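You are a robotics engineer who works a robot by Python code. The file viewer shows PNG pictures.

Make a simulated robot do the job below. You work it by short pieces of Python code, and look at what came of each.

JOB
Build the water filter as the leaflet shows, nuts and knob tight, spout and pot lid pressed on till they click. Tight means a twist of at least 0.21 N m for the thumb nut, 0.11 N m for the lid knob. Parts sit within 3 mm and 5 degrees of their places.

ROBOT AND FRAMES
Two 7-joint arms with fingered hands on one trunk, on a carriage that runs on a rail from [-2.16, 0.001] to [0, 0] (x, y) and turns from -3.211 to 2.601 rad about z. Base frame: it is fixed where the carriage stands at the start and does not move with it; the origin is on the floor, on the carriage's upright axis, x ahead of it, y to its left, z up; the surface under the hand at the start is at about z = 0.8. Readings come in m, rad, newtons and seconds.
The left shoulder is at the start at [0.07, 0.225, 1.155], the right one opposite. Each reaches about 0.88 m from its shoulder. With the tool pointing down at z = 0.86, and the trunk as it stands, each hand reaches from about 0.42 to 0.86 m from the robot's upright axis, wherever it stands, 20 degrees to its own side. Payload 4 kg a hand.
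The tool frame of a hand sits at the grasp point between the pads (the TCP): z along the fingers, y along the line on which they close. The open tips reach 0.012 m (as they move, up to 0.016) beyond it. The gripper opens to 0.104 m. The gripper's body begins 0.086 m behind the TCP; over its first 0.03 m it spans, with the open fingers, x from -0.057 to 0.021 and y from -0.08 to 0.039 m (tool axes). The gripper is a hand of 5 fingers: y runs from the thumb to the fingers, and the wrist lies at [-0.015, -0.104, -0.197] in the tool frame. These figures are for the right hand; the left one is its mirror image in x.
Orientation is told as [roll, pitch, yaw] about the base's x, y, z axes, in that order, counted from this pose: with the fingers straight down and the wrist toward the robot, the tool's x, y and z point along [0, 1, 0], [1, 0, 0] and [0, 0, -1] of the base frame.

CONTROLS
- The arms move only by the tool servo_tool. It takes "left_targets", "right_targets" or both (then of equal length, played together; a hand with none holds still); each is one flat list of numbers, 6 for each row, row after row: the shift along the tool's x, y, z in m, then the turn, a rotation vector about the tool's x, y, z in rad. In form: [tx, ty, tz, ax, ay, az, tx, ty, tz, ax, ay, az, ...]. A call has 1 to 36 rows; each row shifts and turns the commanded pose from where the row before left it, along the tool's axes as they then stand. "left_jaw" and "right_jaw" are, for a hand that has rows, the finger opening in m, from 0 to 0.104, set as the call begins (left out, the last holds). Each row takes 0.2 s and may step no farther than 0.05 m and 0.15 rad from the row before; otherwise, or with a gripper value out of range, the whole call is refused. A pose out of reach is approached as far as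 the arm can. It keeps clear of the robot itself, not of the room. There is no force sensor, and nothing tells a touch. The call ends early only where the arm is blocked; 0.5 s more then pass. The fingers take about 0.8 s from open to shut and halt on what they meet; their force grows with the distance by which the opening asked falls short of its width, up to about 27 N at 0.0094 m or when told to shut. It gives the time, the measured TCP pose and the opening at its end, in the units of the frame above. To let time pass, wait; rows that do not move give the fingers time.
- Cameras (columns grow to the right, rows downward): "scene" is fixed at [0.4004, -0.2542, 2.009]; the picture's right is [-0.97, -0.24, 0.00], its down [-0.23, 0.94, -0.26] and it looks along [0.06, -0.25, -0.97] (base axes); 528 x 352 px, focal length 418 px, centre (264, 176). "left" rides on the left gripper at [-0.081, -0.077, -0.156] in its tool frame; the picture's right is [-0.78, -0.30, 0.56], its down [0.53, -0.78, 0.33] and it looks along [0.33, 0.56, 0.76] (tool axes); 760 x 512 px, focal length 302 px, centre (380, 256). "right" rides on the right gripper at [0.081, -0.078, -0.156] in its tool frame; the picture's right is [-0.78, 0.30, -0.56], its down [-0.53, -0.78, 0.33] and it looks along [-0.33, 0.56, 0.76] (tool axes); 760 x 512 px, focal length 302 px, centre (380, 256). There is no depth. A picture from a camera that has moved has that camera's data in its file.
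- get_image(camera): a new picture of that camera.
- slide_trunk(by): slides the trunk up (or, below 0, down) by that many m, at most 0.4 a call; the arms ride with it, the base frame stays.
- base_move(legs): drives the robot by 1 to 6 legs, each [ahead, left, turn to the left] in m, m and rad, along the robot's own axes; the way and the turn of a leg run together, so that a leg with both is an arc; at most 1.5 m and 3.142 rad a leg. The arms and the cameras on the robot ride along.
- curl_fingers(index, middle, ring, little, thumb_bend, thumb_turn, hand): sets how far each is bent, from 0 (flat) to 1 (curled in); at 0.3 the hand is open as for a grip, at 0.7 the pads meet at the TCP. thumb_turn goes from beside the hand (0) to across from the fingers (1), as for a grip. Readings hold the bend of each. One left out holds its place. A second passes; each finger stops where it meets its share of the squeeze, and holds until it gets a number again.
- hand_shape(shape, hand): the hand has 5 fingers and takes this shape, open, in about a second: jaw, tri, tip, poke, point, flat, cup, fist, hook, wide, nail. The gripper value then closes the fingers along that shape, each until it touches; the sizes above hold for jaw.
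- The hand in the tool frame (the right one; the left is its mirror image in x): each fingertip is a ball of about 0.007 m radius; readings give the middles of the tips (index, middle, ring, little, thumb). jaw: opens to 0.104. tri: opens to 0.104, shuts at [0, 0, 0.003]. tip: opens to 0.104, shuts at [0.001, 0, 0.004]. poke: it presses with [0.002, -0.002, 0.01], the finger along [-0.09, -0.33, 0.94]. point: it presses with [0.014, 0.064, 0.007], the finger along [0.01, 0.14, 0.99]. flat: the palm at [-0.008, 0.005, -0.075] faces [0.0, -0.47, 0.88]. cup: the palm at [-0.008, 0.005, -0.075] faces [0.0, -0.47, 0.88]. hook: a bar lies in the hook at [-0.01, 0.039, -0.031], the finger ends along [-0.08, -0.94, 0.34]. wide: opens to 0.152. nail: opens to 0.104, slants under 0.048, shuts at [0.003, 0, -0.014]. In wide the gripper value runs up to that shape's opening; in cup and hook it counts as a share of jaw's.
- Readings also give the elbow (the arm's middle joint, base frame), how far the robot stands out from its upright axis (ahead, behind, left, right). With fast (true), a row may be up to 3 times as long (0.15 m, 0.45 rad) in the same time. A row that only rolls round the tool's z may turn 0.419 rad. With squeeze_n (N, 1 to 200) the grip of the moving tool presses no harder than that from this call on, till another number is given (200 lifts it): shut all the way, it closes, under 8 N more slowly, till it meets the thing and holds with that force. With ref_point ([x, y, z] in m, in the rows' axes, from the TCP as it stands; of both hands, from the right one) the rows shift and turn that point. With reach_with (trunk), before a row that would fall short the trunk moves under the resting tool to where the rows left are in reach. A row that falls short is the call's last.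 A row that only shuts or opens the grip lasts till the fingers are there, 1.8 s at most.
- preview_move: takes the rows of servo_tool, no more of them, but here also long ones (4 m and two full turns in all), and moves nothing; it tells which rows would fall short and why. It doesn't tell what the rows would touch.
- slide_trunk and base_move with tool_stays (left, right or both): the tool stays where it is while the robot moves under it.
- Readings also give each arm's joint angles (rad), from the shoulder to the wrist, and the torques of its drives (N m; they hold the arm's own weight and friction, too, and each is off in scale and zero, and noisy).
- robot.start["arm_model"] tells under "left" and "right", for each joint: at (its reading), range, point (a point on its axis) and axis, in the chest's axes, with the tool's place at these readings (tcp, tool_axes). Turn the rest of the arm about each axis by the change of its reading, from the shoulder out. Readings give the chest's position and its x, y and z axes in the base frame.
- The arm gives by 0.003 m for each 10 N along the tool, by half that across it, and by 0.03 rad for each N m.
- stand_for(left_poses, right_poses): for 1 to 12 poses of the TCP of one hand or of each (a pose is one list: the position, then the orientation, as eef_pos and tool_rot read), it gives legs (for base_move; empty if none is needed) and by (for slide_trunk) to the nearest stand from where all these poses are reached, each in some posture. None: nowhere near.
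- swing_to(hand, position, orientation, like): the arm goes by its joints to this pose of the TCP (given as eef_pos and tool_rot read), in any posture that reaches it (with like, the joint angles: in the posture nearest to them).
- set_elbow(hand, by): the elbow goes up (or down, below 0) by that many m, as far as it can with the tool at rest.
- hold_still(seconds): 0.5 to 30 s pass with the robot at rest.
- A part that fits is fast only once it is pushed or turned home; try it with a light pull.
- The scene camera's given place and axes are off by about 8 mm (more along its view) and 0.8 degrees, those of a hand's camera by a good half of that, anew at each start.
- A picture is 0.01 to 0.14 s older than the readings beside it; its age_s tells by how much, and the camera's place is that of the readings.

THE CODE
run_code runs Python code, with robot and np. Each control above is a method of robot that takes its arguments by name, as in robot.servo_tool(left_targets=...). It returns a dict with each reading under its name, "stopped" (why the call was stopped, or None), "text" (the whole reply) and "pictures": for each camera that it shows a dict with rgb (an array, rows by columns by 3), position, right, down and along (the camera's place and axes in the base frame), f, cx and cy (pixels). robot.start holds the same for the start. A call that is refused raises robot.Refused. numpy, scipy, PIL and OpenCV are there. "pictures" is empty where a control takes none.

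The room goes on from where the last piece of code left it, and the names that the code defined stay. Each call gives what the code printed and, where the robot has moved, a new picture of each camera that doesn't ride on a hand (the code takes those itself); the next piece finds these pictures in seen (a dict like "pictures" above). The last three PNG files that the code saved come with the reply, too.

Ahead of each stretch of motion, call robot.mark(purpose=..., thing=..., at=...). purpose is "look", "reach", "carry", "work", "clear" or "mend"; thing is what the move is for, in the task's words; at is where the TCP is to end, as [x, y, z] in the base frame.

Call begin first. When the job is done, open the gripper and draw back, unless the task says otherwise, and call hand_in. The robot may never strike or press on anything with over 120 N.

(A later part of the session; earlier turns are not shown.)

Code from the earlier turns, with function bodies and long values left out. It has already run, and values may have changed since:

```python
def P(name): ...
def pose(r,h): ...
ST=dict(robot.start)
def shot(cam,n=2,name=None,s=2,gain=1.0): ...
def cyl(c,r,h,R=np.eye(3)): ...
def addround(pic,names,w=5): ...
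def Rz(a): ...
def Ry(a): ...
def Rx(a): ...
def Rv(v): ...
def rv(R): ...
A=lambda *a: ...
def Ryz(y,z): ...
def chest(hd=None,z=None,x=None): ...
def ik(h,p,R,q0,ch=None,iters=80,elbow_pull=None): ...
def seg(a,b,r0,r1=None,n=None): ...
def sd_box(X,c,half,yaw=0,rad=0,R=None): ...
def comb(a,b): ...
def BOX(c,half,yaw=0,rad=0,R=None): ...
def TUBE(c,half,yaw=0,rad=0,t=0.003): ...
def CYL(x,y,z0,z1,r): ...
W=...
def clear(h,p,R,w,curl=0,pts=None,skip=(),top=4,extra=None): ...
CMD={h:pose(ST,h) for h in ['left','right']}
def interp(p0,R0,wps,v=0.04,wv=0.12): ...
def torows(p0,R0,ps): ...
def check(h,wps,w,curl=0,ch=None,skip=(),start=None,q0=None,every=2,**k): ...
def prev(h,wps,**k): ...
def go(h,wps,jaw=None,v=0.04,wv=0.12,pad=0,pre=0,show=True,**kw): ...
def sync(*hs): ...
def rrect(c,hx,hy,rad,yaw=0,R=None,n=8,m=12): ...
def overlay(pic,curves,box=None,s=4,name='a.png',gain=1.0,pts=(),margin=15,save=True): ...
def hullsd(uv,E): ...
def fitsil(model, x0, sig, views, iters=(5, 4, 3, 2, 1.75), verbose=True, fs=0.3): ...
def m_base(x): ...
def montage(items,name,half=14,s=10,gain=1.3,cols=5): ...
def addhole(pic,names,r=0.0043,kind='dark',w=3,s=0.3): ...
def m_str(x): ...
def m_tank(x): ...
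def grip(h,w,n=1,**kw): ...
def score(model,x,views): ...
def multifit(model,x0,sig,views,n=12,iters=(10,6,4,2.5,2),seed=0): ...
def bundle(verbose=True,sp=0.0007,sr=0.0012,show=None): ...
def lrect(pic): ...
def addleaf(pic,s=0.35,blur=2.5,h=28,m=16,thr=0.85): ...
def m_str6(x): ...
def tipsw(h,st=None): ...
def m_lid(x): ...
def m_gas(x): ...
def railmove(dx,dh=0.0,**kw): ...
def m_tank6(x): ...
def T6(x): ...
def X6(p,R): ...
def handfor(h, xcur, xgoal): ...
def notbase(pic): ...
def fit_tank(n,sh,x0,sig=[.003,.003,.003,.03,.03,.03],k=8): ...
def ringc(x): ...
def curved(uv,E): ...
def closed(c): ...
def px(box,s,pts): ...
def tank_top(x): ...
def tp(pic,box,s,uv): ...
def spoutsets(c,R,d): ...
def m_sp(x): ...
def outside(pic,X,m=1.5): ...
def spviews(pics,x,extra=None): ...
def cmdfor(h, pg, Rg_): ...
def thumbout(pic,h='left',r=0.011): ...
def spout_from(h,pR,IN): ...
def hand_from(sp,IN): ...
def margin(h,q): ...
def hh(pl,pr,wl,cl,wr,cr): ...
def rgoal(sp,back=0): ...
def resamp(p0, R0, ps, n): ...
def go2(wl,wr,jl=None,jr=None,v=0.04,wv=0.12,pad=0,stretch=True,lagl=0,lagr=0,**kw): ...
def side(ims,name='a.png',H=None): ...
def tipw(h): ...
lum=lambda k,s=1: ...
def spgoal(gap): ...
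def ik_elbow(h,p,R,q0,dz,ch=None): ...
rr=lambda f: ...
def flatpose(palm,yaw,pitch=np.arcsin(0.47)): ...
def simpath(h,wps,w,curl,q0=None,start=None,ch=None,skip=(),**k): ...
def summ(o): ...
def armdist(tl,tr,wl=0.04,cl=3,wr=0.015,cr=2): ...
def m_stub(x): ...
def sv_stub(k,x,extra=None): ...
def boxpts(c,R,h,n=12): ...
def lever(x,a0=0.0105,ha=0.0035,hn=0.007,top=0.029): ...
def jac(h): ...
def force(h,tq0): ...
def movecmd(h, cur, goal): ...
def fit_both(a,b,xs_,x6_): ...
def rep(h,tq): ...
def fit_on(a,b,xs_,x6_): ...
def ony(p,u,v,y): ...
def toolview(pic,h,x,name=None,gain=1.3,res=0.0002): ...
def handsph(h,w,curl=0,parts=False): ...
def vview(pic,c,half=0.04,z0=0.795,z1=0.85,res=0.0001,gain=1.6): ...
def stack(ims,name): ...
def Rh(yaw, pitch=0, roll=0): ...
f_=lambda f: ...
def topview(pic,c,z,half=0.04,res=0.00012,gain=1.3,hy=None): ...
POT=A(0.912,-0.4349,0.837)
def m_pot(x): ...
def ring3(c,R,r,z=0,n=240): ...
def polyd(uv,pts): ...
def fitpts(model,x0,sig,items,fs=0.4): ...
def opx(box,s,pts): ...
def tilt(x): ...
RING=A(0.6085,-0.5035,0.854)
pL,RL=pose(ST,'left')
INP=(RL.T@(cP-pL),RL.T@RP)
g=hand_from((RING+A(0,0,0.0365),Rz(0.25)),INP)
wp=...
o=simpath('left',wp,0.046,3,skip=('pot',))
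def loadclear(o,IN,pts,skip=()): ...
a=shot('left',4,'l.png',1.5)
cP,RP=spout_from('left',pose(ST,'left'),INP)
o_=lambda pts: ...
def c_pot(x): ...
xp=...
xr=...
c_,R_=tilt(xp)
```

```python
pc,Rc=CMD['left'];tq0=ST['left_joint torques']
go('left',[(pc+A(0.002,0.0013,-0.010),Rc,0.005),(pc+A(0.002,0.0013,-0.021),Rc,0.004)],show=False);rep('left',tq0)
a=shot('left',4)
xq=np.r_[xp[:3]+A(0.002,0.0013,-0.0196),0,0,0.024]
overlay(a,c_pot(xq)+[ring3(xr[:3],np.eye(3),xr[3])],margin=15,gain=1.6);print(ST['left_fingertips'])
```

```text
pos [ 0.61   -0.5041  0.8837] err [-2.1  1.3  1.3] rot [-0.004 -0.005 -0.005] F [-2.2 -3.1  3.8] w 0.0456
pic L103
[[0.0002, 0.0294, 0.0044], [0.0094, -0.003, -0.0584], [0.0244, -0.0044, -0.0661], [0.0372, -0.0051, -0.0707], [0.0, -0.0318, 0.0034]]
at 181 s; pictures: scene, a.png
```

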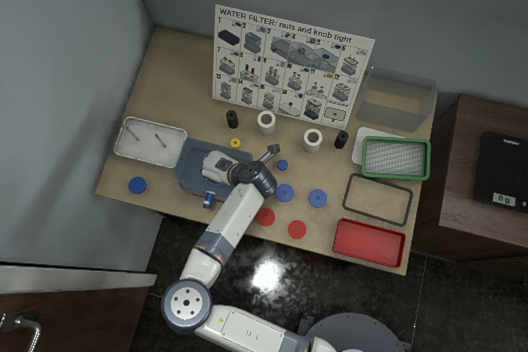

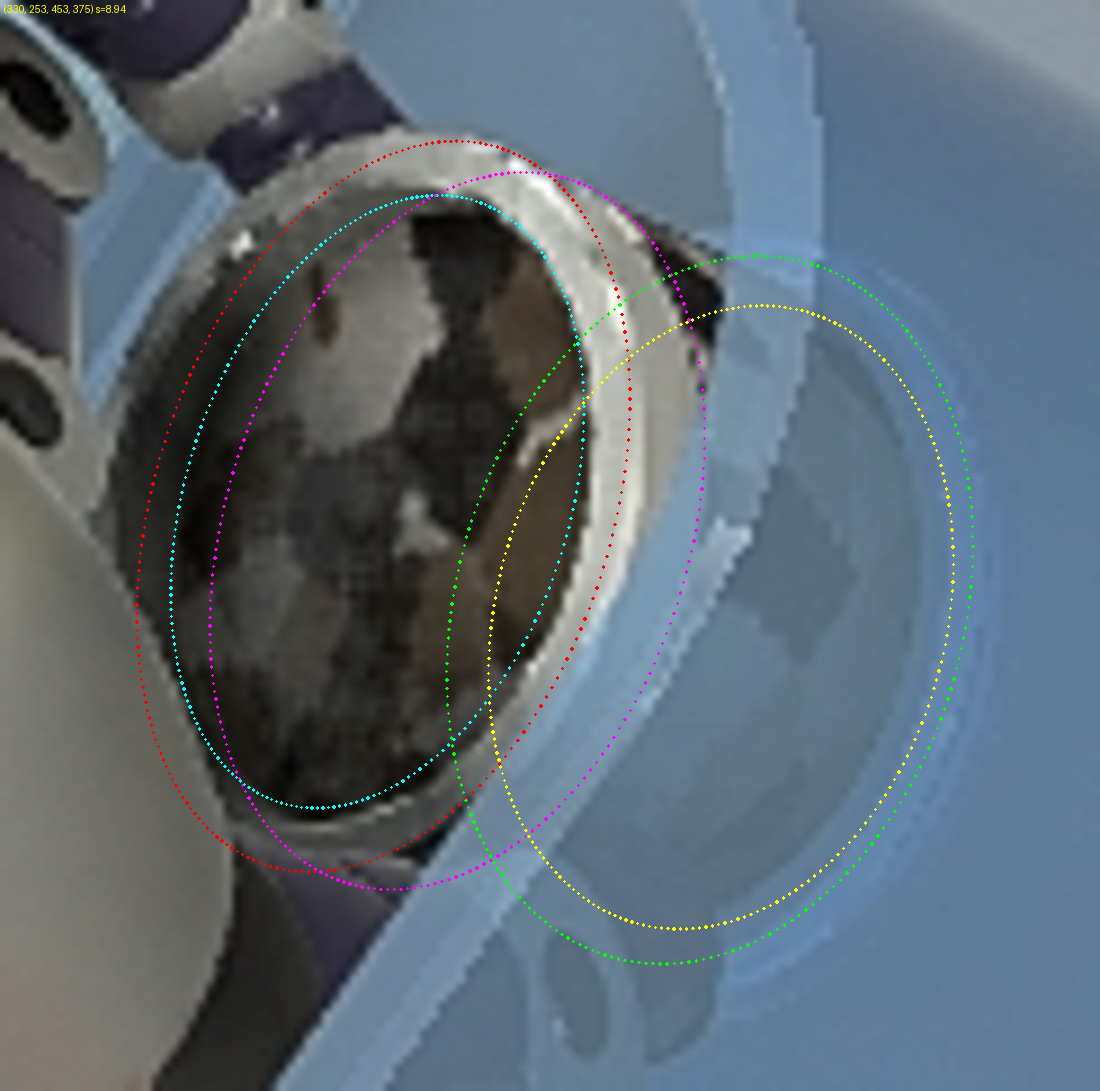

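```python
o_=lambda pts:opx((330,253),8.94,pts)
xq=fitpts(c_pot,np.r_[xq[:3],-0.05,0.1,0.024],[.002]*3+[.15]*2+[0.0],[(a,0,o_([(420,128),(320,152),(210,240),(130,370),(102,470),(300,862)])),(a,1,o_([(400,182),(490,205),(560,290),(590,400),(585,530),(530,660),(440,770),(330,820),(250,790),(130,480),(175,340),(280,225)])),(a,2,o_([(650,225),(695,330),(703,390)])),(a,3,o_([(860,385),(915,500),(915,640),(870,780),(790,880)]))])
c_,R_=tilt(xq);print('bottom',c_-R_[:,2]*0.0365,R_[:,2],'low',ring3(c_,R_,0.025,-0.0365)[:,2].min(),ring3(c_,R_,0.025,-0.0365)[:,2].max())
overlay(a,c_pot(xq)+[ring3(xr[:3],np.eye(3),xr[3])],margin=15,gain=1.6)
im=overlay(a,[],box=(400,260,480,380),s=9,gain=2.0,save=False);import PIL.ImageOps as IO;IO.autocontrast(im,cutoff=2).save('b.png')
```

```text
fit [ 0.607  -0.5047  0.8948 -0.1137  0.0538  0.024 ] sd [0.0007 0.0002 0.0006 0.0089 0.0121 0.    ] rms 0.82
bottom [ 0.6112 -0.5027  0.8586] [-0.1133 -0.0538  0.9921] low 0.8554181906277584 0.8616871907669722
at 181 s; pictures: a.png, b.png
```

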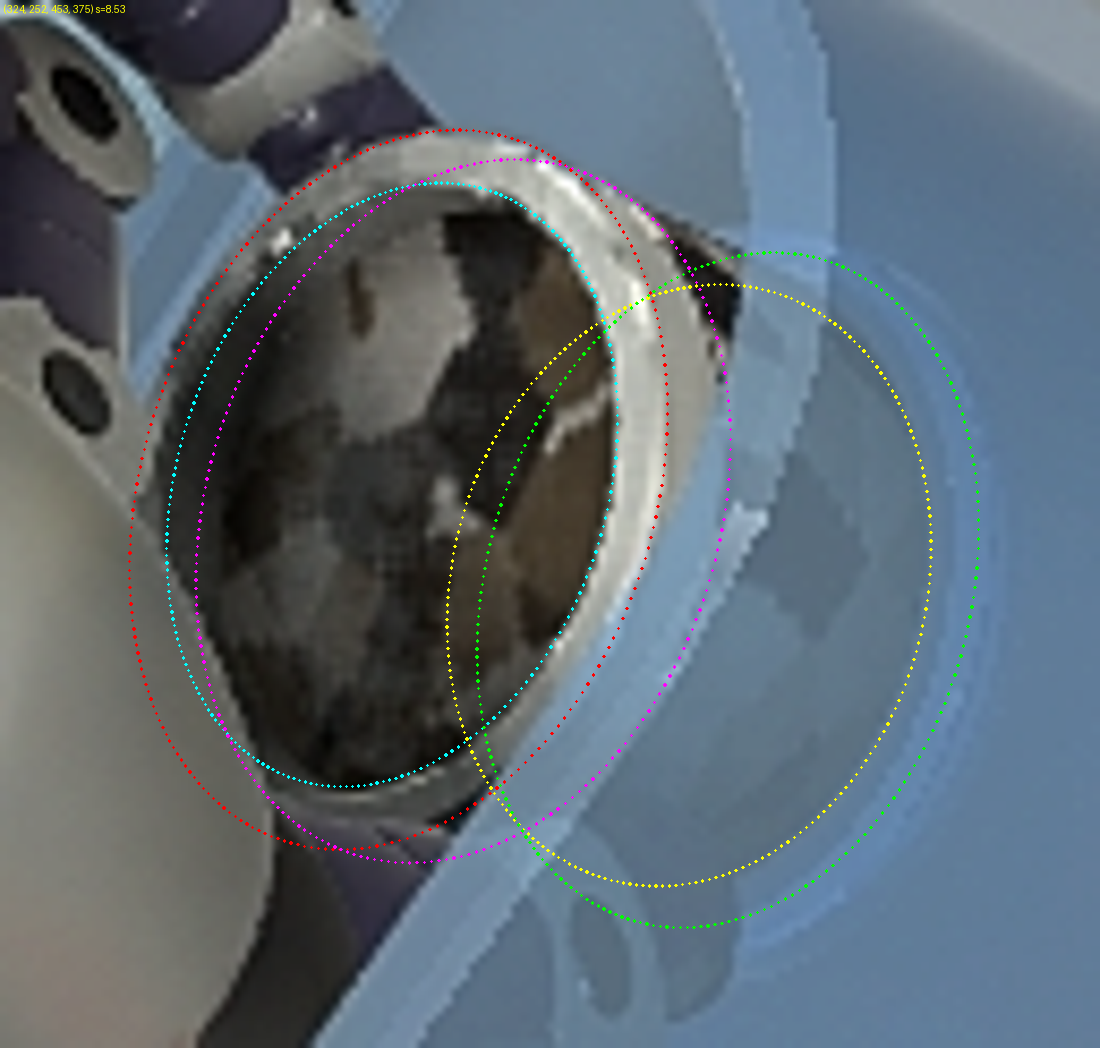

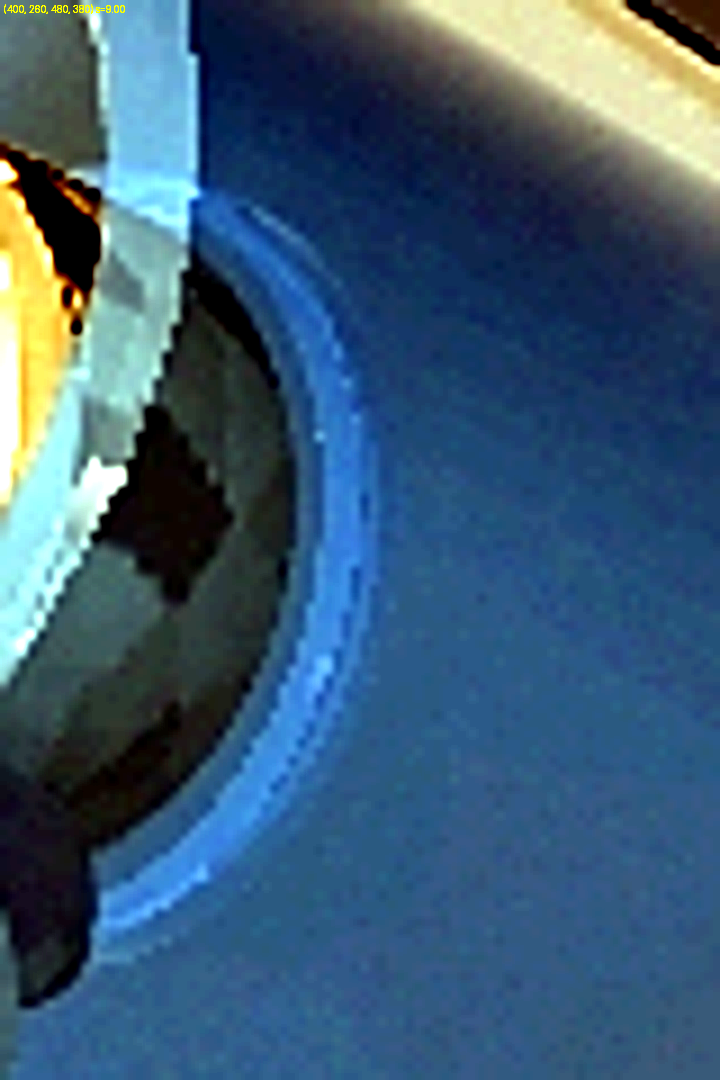

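```python
robot.mark(purpose='mend',thing='mineral pot',at=[0.608,-0.506,0.882])
cur=(c_,R_)
g1=movecmd('left',cur,(A(0.6082,-0.5043,0.8990),Ry(-0.03)@Rx(0.015)))
g2=(g1[0]+A(0,0,-0.0065),g1[1])
go('left',[(g1[0],g1[1],0.003,0.04),(g2[0],g2[1],0.003)],show=False);rep('left',tq0)
a=shot('left',4)
xq2=np.r_[0.6082,-0.5043,0.8905,0,0,0.024]
overlay(a,c_pot(xq2)+[ring3(xr[:3],np.eye(3),xr[3])],margin=15,gain=1.6)
im=overlay(a,[],box=(400,260,480,380),s=7,gain=2.0,save=False);IO.autocontrast(im,cutoff=2).save('b.png')
```

```text
pos [ 0.6094 -0.5048  0.883 ] err [-3.   0.7  3.1] rot [-0.005 -0.003 -0.002] F [-2.3 -0.6  8.8] w 0.0456
pic L104
at 182 s; pictures: scene, a.png, b.png
```

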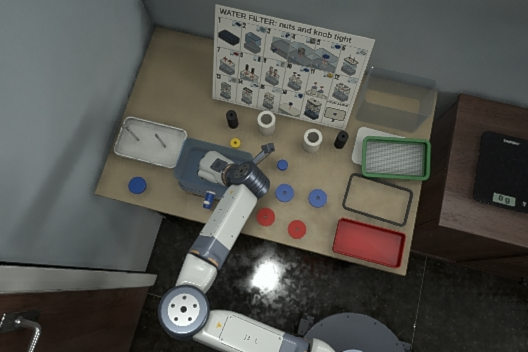

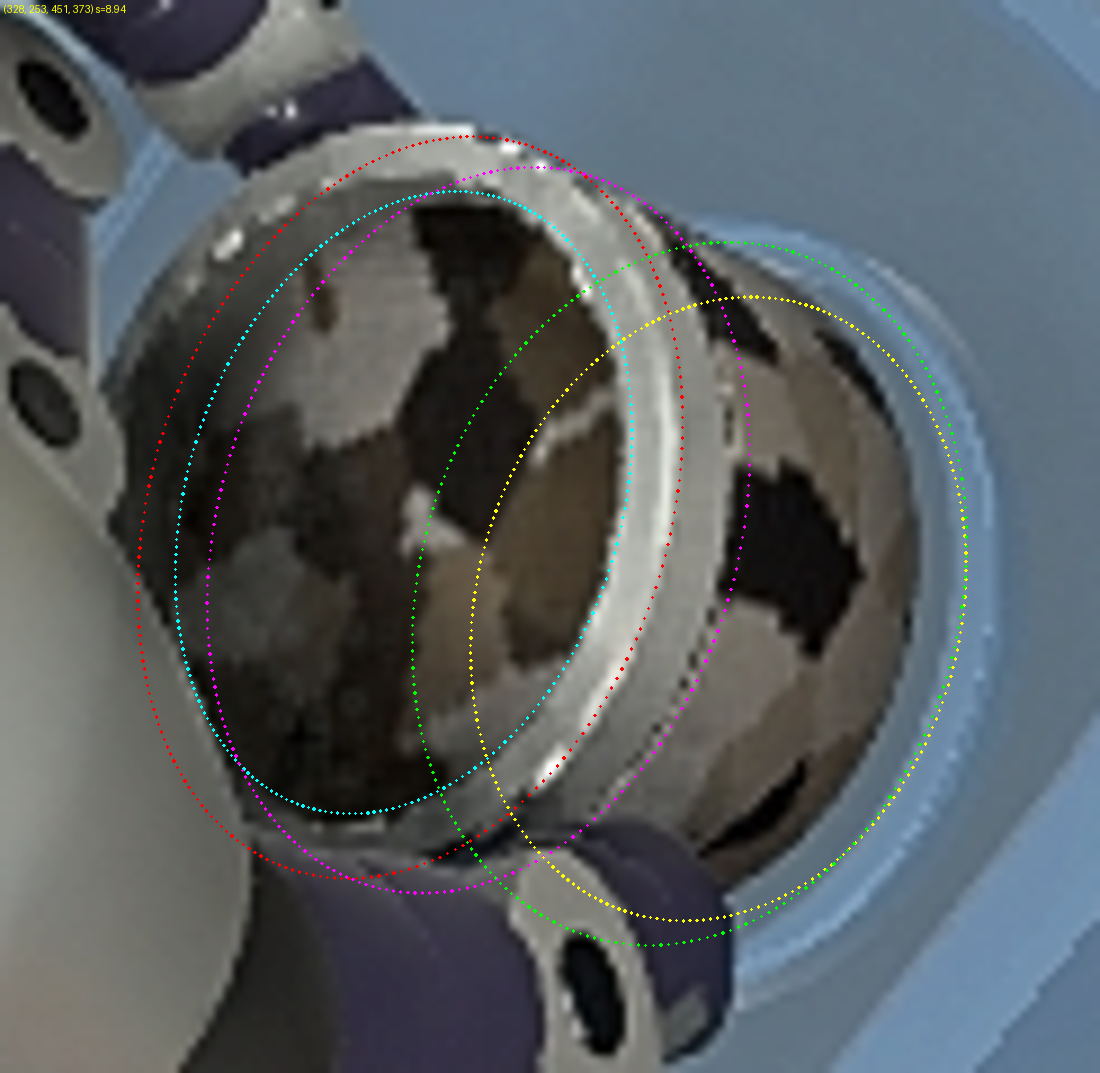

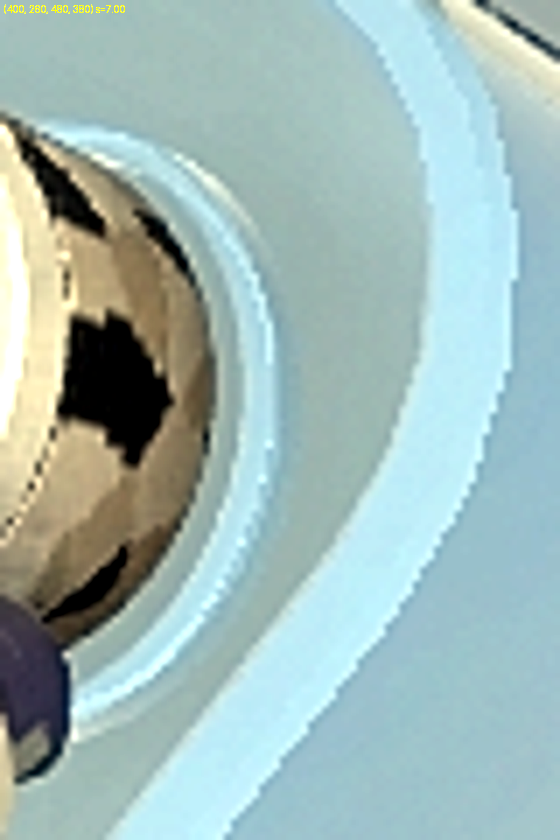

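```python
o_=lambda pts:opx((328,253),8.94,pts)
A1=a
xq=fitpts(c_pot,np.r_[xq[:3],-0.1,0.05,0.024],[.002]*3+[.15]*2+[0.0],[(a,0,o_([(420,122),(320,142),(210,228),(130,335),(100,400),(300,858)])),(a,1,o_([(400,178),(500,195),(575,275),(615,390),(620,530),(570,660),(470,770),(350,822),(260,790),(125,480),(160,340),(270,222)])),(a,2,o_([(670,240),(720,350),(733,450),(718,600),(680,700),(600,810)])),(a,3,o_([(870,375),(918,510),(910,640),(860,770),(760,872)]))])
c_,R_=tilt(xq);print('bottom',c_-R_[:,2]*0.0365,R_[:,2],'low',ring3(c_,R_,0.025,-0.0365)[:,2].min(),ring3(c_,R_,0.025,-0.0365)[:,2].max())
pc,Rc=CMD['left']
go('left',[(pc+A(-0.001,-0.0005,0.011),Rc,0.004)],show=False);rep('left',tq0)
a=shot('left',4)
overlay(a,[ring3(xr[:3],np.eye(3),xr[3])],box=(328,253,458,383),s=8,gain=1.6)
```

```text
fit [ 0.6061 -0.5047  0.8955 -0.1145  0.0307  0.024 ] sd [0.0004 0.0002 0.0005 0.0075 0.009  0.    ] rms 0.76
bottom [ 0.6103 -0.5036  0.8593] [-0.1142 -0.0307  0.993 ] low 0.8563107266846073 0.8622242352788538
pos [ 0.6109 -0.5051  0.889 ] err [-0.5  0.9 -1.9] rot [ 0.     0.001 -0.003] F [ 0.9 -2.2 -1. ] w 0.0456
pic L105
at 183 s; pictures: scene, a.png
```

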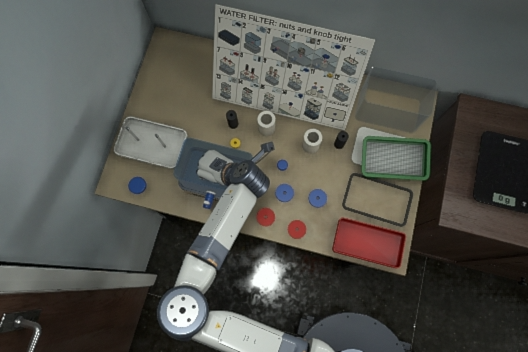

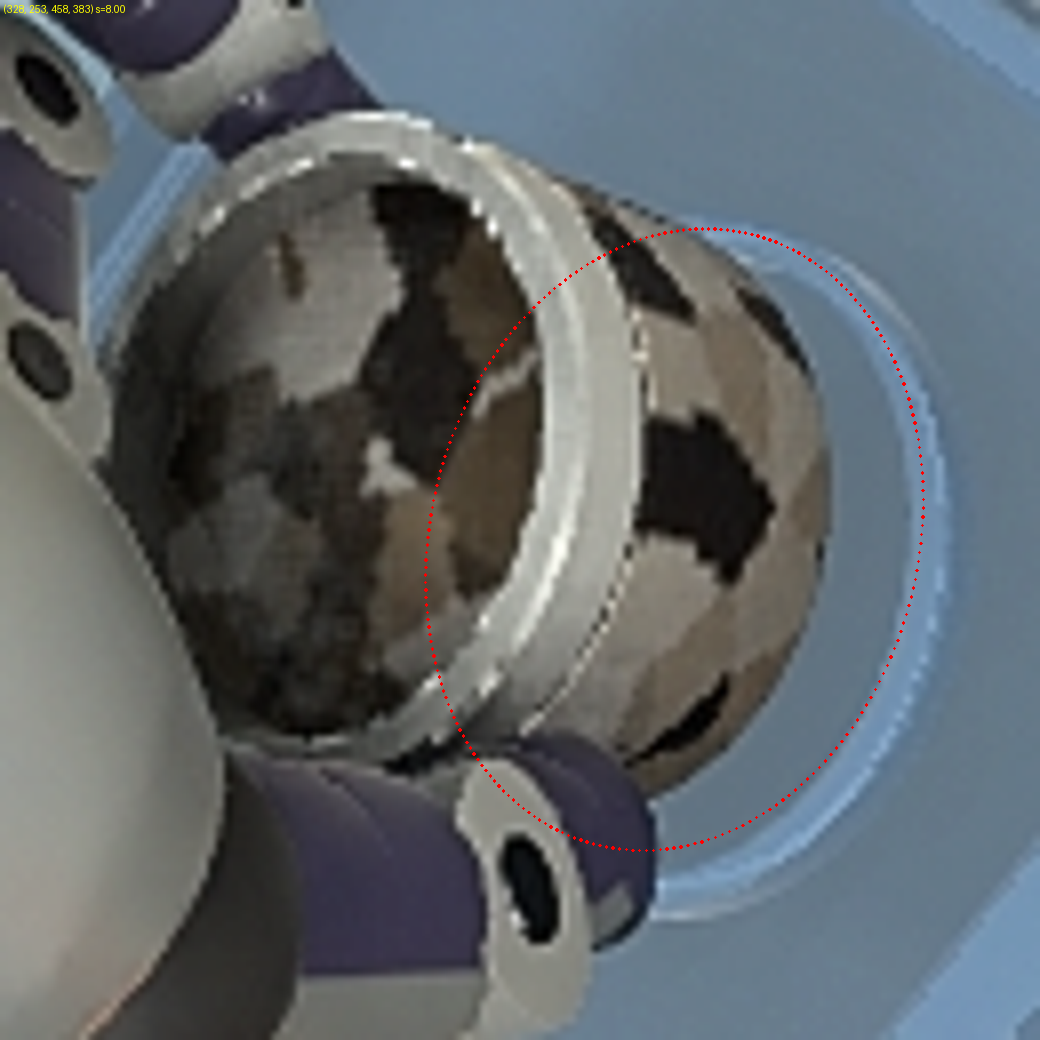

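```python
o_=lambda pts:opx((328,253),8.0,pts)
xq=fitpts(c_pot,np.r_[xq[:3]+A(0.001,0,0.004),-0.1,0.03,0.024],[.002]*3+[.15]*2+[0.0],[(a,0,o_([(380,110),(290,130),(200,205),(125,315),(95,380),(330,762)])),(a,1,o_([(350,157),(440,178),(505,250),(540,360),(542,470),(500,595),(420,695),(310,737),(240,722),(110,430),(150,305),(250,192)])),(a,2,o_([(575,205),(625,300),(643,420),(635,530),(605,620),(540,715)])),(a,3,o_([(790,335),(828,440),(825,560),(785,680),(700,775)]))])
c_,R_=tilt(xq);print('bottom',c_-R_[:,2]*0.0365,R_[:,2],'low',ring3(c_,R_,0.025,-0.0365)[:,2].min(),ring3(c_,R_,0.025,-0.0365)[:,2].max())
mr=lambda x:[ring3(x[:3],np.eye(3),x[3]),ring3(x[:3],np.eye(3),x[4])]
xr=fitpts(mr,np.r_[0.608,-0.504,0.860,0.0268,0.029],[.003,.003,0,0.001,0.001],[(a,0,o_([(740,245),(820,280),(880,355),(915,460),(918,570),(885,700),(820,810),(740,870),(670,885)])),(a,1,o_([(720,217),(800,240),(880,310),(930,410),(948,520),(935,630),(890,750),(820,845),(740,895),(670,905)]))])
overlay(a,c_pot(xq)+mr(xr),box=(328,253,458,383),s=8,gain=1.6)
```

```text
fit [ 0.6074 -0.503   0.9015 -0.0784 -0.0064  0.024 ] sd [0.0005 0.0002 0.0006 0.0089 0.0097 0.    ] rms 0.93
bottom [ 0.6102 -0.5033  0.8651] [-0.0783  0.0064  0.9969] low 0.8631079854980201 0.8670372556210829
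fit [ 0.6078 -0.5025  0.86    0.0278  0.03  ] sd [0.0002 0.0002 0.     0.0002 0.0002] rms 0.48
at 183 s; pictures: a.png
```

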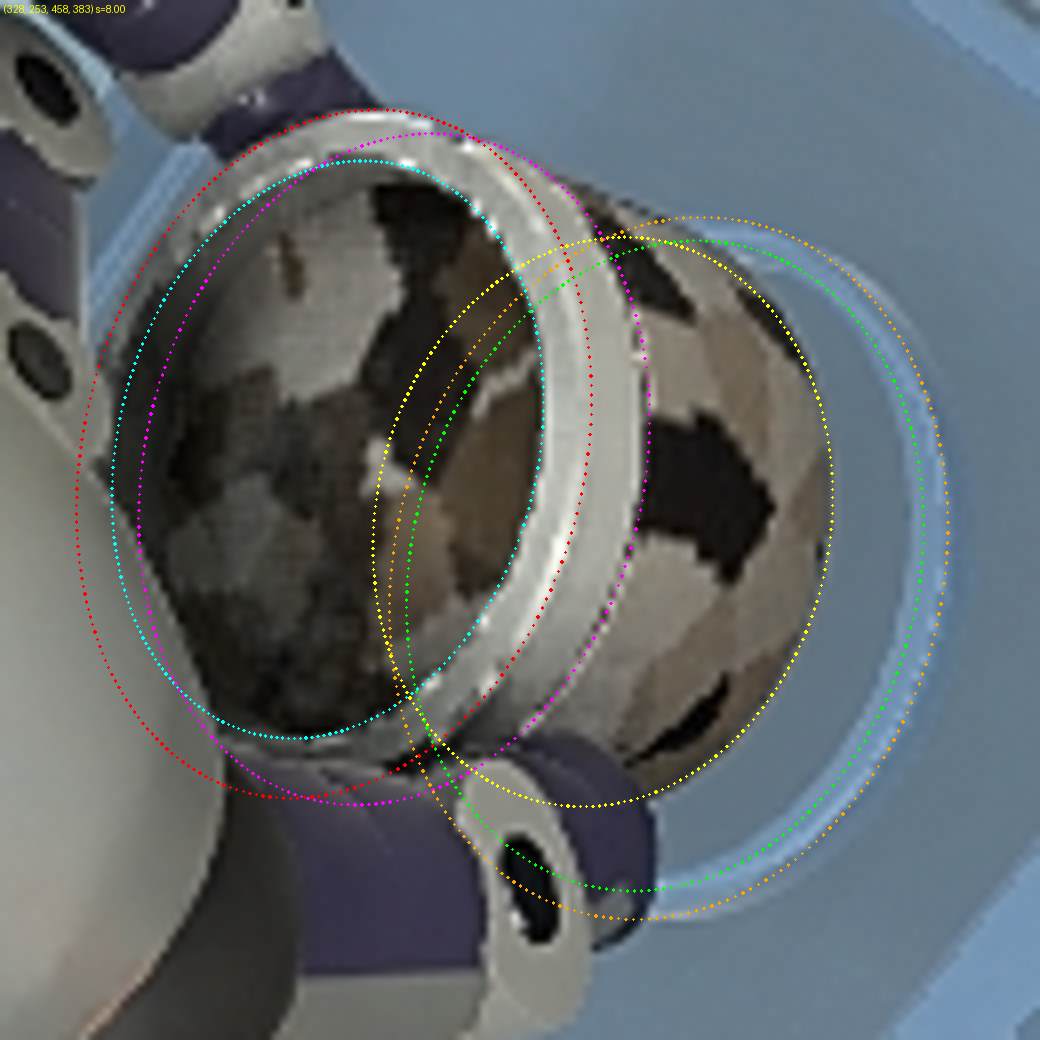

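```python
cur=(c_,R_)
g1=movecmd('left',cur,(A(0.6073,-0.5022,0.9005),Ry(-0.02)))
g2=(g1[0]+A(0,0,-0.0095),g1[1])
go('left',[(g1[0],g1[1],0.002,0.03),(g1[0],g1[1]),(g2[0],g2[1],0.003)],show=False);rep('left',tq0)
a=shot('left',4)
overlay(a,mr(xr)+c_pot(np.r_[0.6078,-0.5025,0.8915,0,0,0.024])[:2],box=(328,253,458,383),s=8,gain=1.6)
```

```text
pos [ 0.6088 -0.5044  0.8824] err [-1.7  0.7  2.1] rot [-0.003 -0.001 -0.003] F [-0.6 -2.5  5.2] w 0.0456
pic L106
at 185 s; pictures: scene, a.png
```

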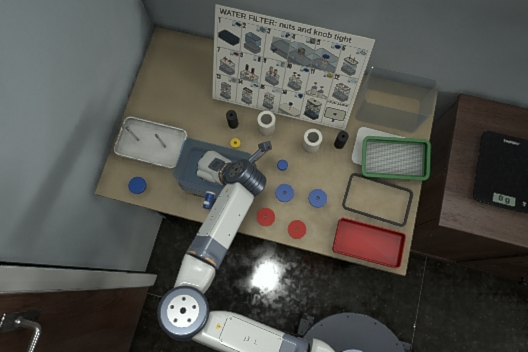

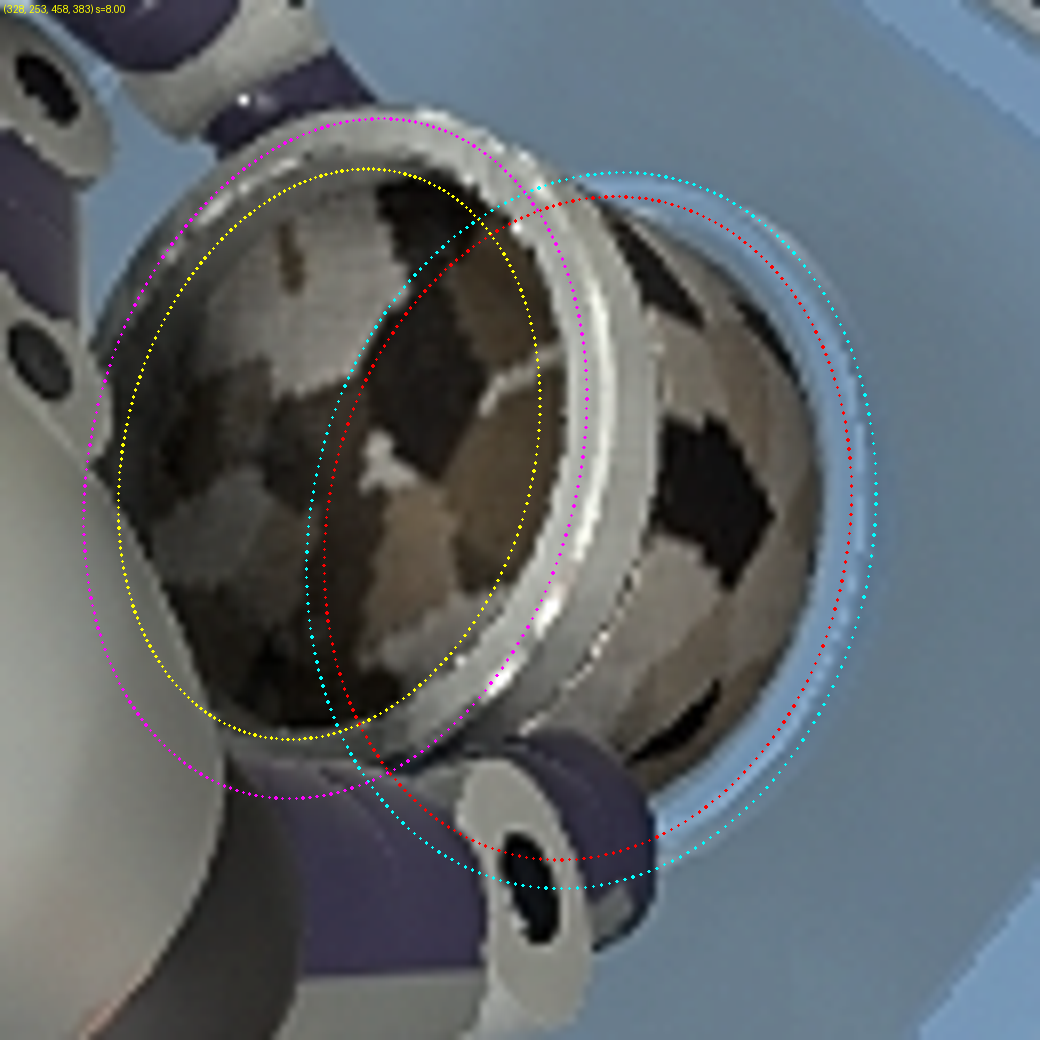

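```python
side([overlay('L100',[],box=(328,253,458,383),s=8,gain=1.6,save=False),overlay(a,[],box=(328,253,458,383),s=8,gain=1.6,save=False)],'a.png',H=850)
def up_in_cam(k):p=P(k);return np.array([p['right'][2],p['down'][2],p['along'][2]])
for k in ['L100','L102','L103','L104','L105',a]:print(k,up_in_cam(k),P(k)['position'])
```

```text
L100 [-0.7277 -0.3579 -0.5851] [ 0.7628 -0.4605  0.9523]
L102 [-0.7333 -0.35   -0.5829] [ 0.4721 -0.5674  1.0248]
L103 [-0.7326 -0.3527 -0.5821] [ 0.4723 -0.5657  1.007 ]
L104 [-0.6723 -0.3462 -0.6543] [ 0.4826 -0.5605  1.0196]
L105 [-0.6739 -0.3412 -0.6553] [ 0.484  -0.5599  1.0257]
L106 [-0.649  -0.3101 -0.6947] [ 0.4904 -0.5607  1.0236]
at 185 s; pictures: a.png
```

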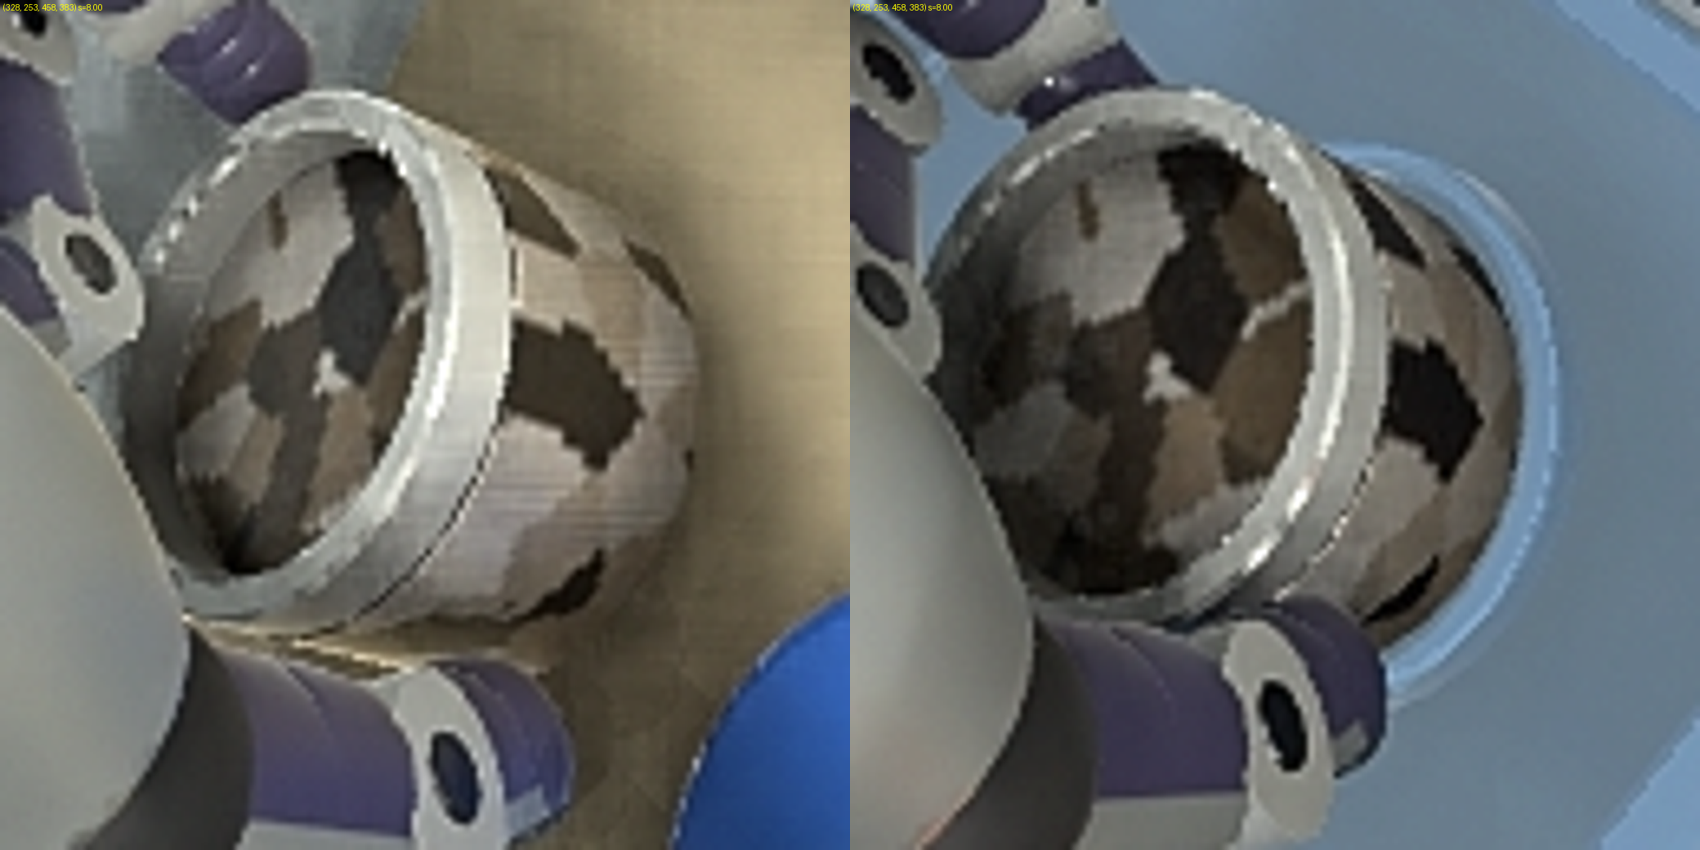

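```python
def c_pot2(x):
    c,R=tilt(x);return [ring3(c,R,x[5],-0.0005),ring3(c,R,x[6]),ring3(c,R,x[5],-x[7]),ring3(c,R,x[8],-0.035)]
o1=lambda pts:opx((328,253),6.538,pts);o2=lambda pts:opx((328,253),6.538,np.array(pts)-A(850,0))
x100=fitpts(c_pot2,np.r_[POT,0,0,0.0257,0.0216,0.007,0.024],[.002,.002,0.0005,0,0,0.0003,.001,.001,.002],[('L100',0,o1([(345,90),(280,110),(215,160),(160,230),(230,615)])),('L100',1,o1([(335,130),(385,150),(415,205),(427,290),(415,380),(380,465),(320,540),(250,576),(195,560),(125,400),(150,305),(200,220),(270,152)])),('L100',2,o1([(470,155),(505,215),(513,300),(503,400),(470,485),(410,570),(340,622)])),('L100',3,o1([(660,275),(695,340),(698,420),(675,510),(620,590)]))])
x106=fitpts(c_pot2,np.r_[0.607,-0.503,0.894,-0.06,0,x100[5:]],[.002]*3+[.15]*2+[0]*4,[(a,0,o2([(1170,87),(1090,103),(1010,160),(945,250),(1130,622)])),(a,1,o2([(1160,123),(1240,148),(1290,220),(1313,320),(1305,420),(1265,510),(1200,572),(1110,596),(1050,580),(935,380),(950,295),(1000,210),(1070,147)])),(a,2,o2([(1330,160),(1375,240),(1388,330),(1380,430),(1345,515),(1285,588)])),(a,3,o2([(1490,280),(1518,360),(1518,450),(1485,545),(1420,620)]))])
c_,R_=tilt(x106);print('bottom',c_-R_[:,2]*0.0365,R_[:,2],'low',ring3(c_,R_,0.025,-0.0365)[:,2].min(),ring3(c_,R_,0.025,-0.0365)[:,2].max())
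side([overlay('L100',c_pot2(x100),box=(328,253,458,383),s=8,gain=1.6,save=False),overlay(a,c_pot2(x106)+mr(xr),box=(328,253,458,383),s=8,gain=1.6,save=False)],'a.png',H=850)
```

```text
fit [ 0.9111 -0.4359  0.8368  0.      0.      0.0254  0.0213  0.0066  0.0232] sd [0.0007 0.0002 0.0005 0.     0.     0.0002 0.0002 0.0004 0.0003] rms 0.49
fit [ 0.6051 -0.5051  0.8948 -0.0649  0.0553  0.0254  0.0213  0.0066  0.0232] sd [0.0004 0.0002 0.0005 0.0081 0.0104 0.     0.     0.     0.    ] rms 0.9
bottom [ 0.6075 -0.5031  0.8585] [-0.0648 -0.0553  0.9964] low 0.8563485562234684 0.8606047664164767
at 185 s; pictures: a.png
```

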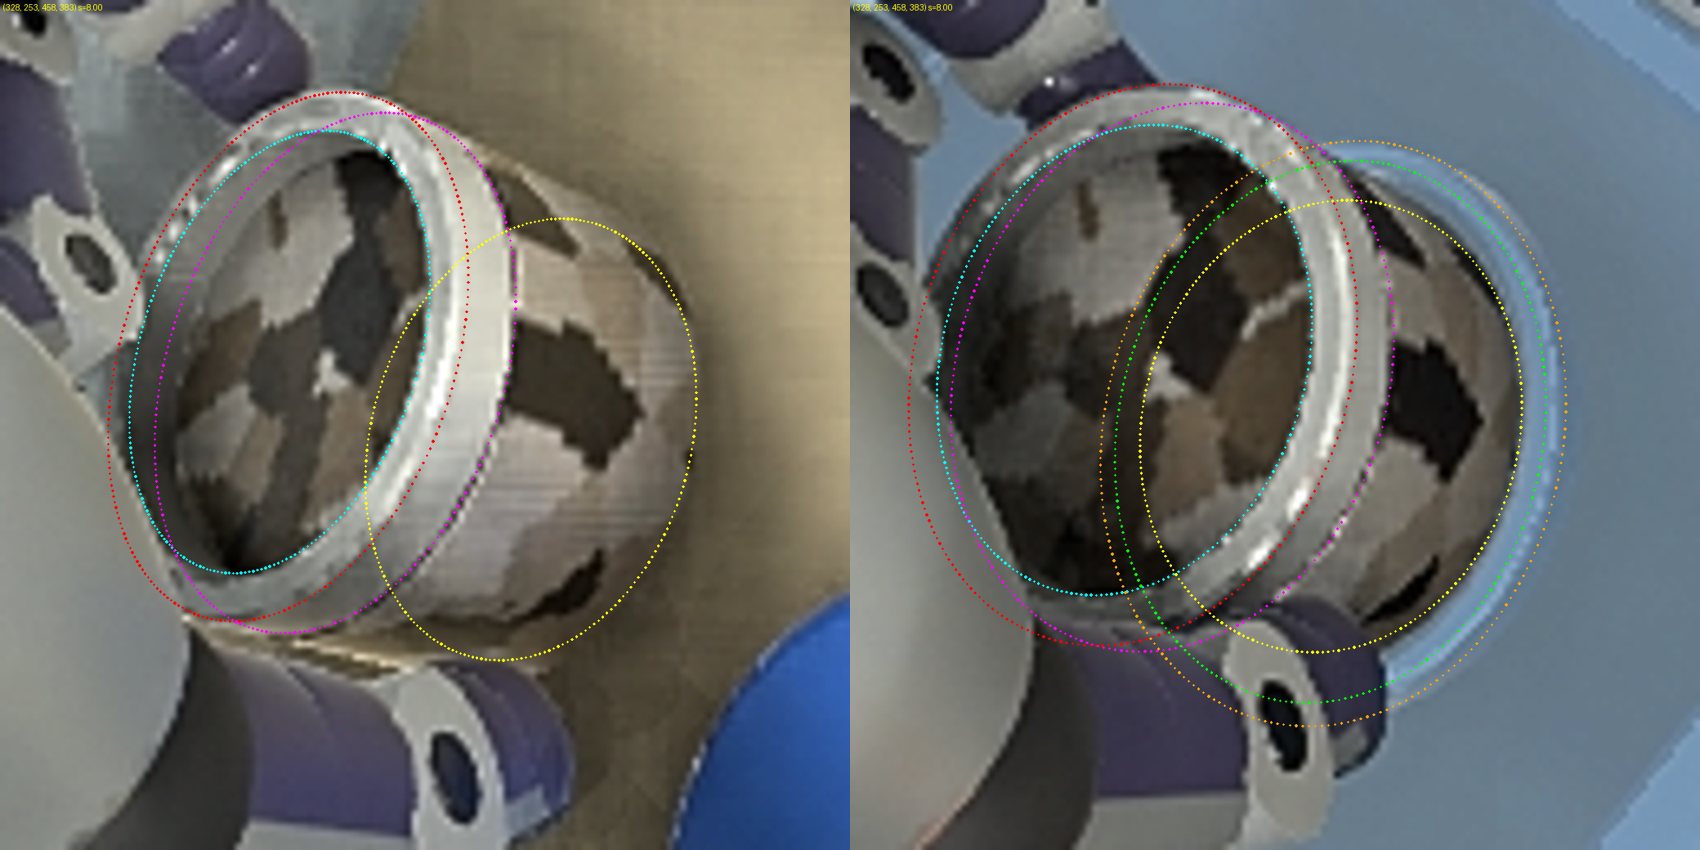

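```python
pc,Rc=CMD['left'];d=A(-0.78,-0.62,0)
go('left',[(pc+A(0,0,0.0055),Rc,0.003),(pc+A(0,0,0.0055)+d*0.0028,Rc,0.0015),(pc+A(0,0,0.0055)+d*0.0028,Rc),(pc+A(0,0,0.001)+d*0.0028,Rc,0.0025),(pc+A(0,0,-0.002)-d*0.0008,Rc,0.002)],show=False);rep('left',tq0)
a=shot('left',4)
overlay(a,mr(xr)[1:]+c_pot2(np.r_[0.6065,-0.503,0.8925,0,0,x100[5:]])[:2],box=(328,253,458,383),s=8,gain=1.6)
```

```text
pos [ 0.6084 -0.5047  0.8804] err [-2.8 -0.1  2.1] rot [-0.002  0.003 -0.003] F [-1.5 -2.3  4.1] w 0.0456
pic L107
at 187 s; pictures: scene, a.png
```

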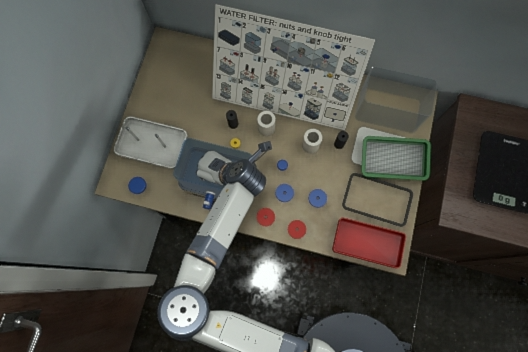

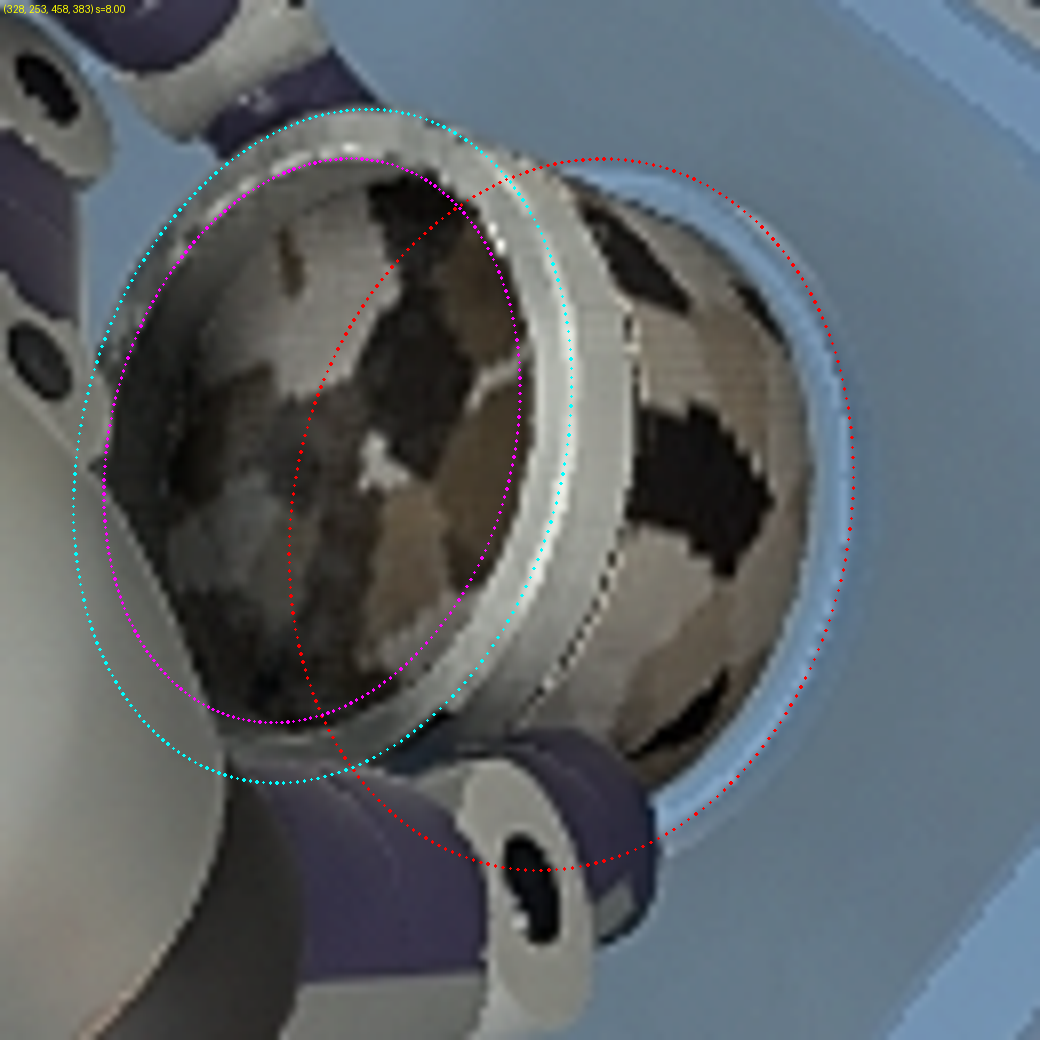

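```python
pc,Rc=CMD['left'];pL,RL=pose(ST,'left')
robot.mark(purpose='clear',thing='mineral pot',at=[0.61,-0.50,1.0])
go('left',[(pL+A(0.001,0,0.001),Rc)],jaw=0.060,pad=1,show=False)
go('left',[(pL+A(0.001,0,0.025),Rc,0.012),(pL+A(0.003,0.002,0.115),Rc,0.03)],show=False)
a=shot('left',4,'l.png',1.5);LP1=a
overlay(a,mr(xr)[1:]+c_pot2(np.r_[0.6065,-0.503,0.8925,0,0,x100[5:]])[:2],margin=25,gain=1.6)
```

```text
pic L108
at 189 s; pictures: scene, l.png, a.png
```

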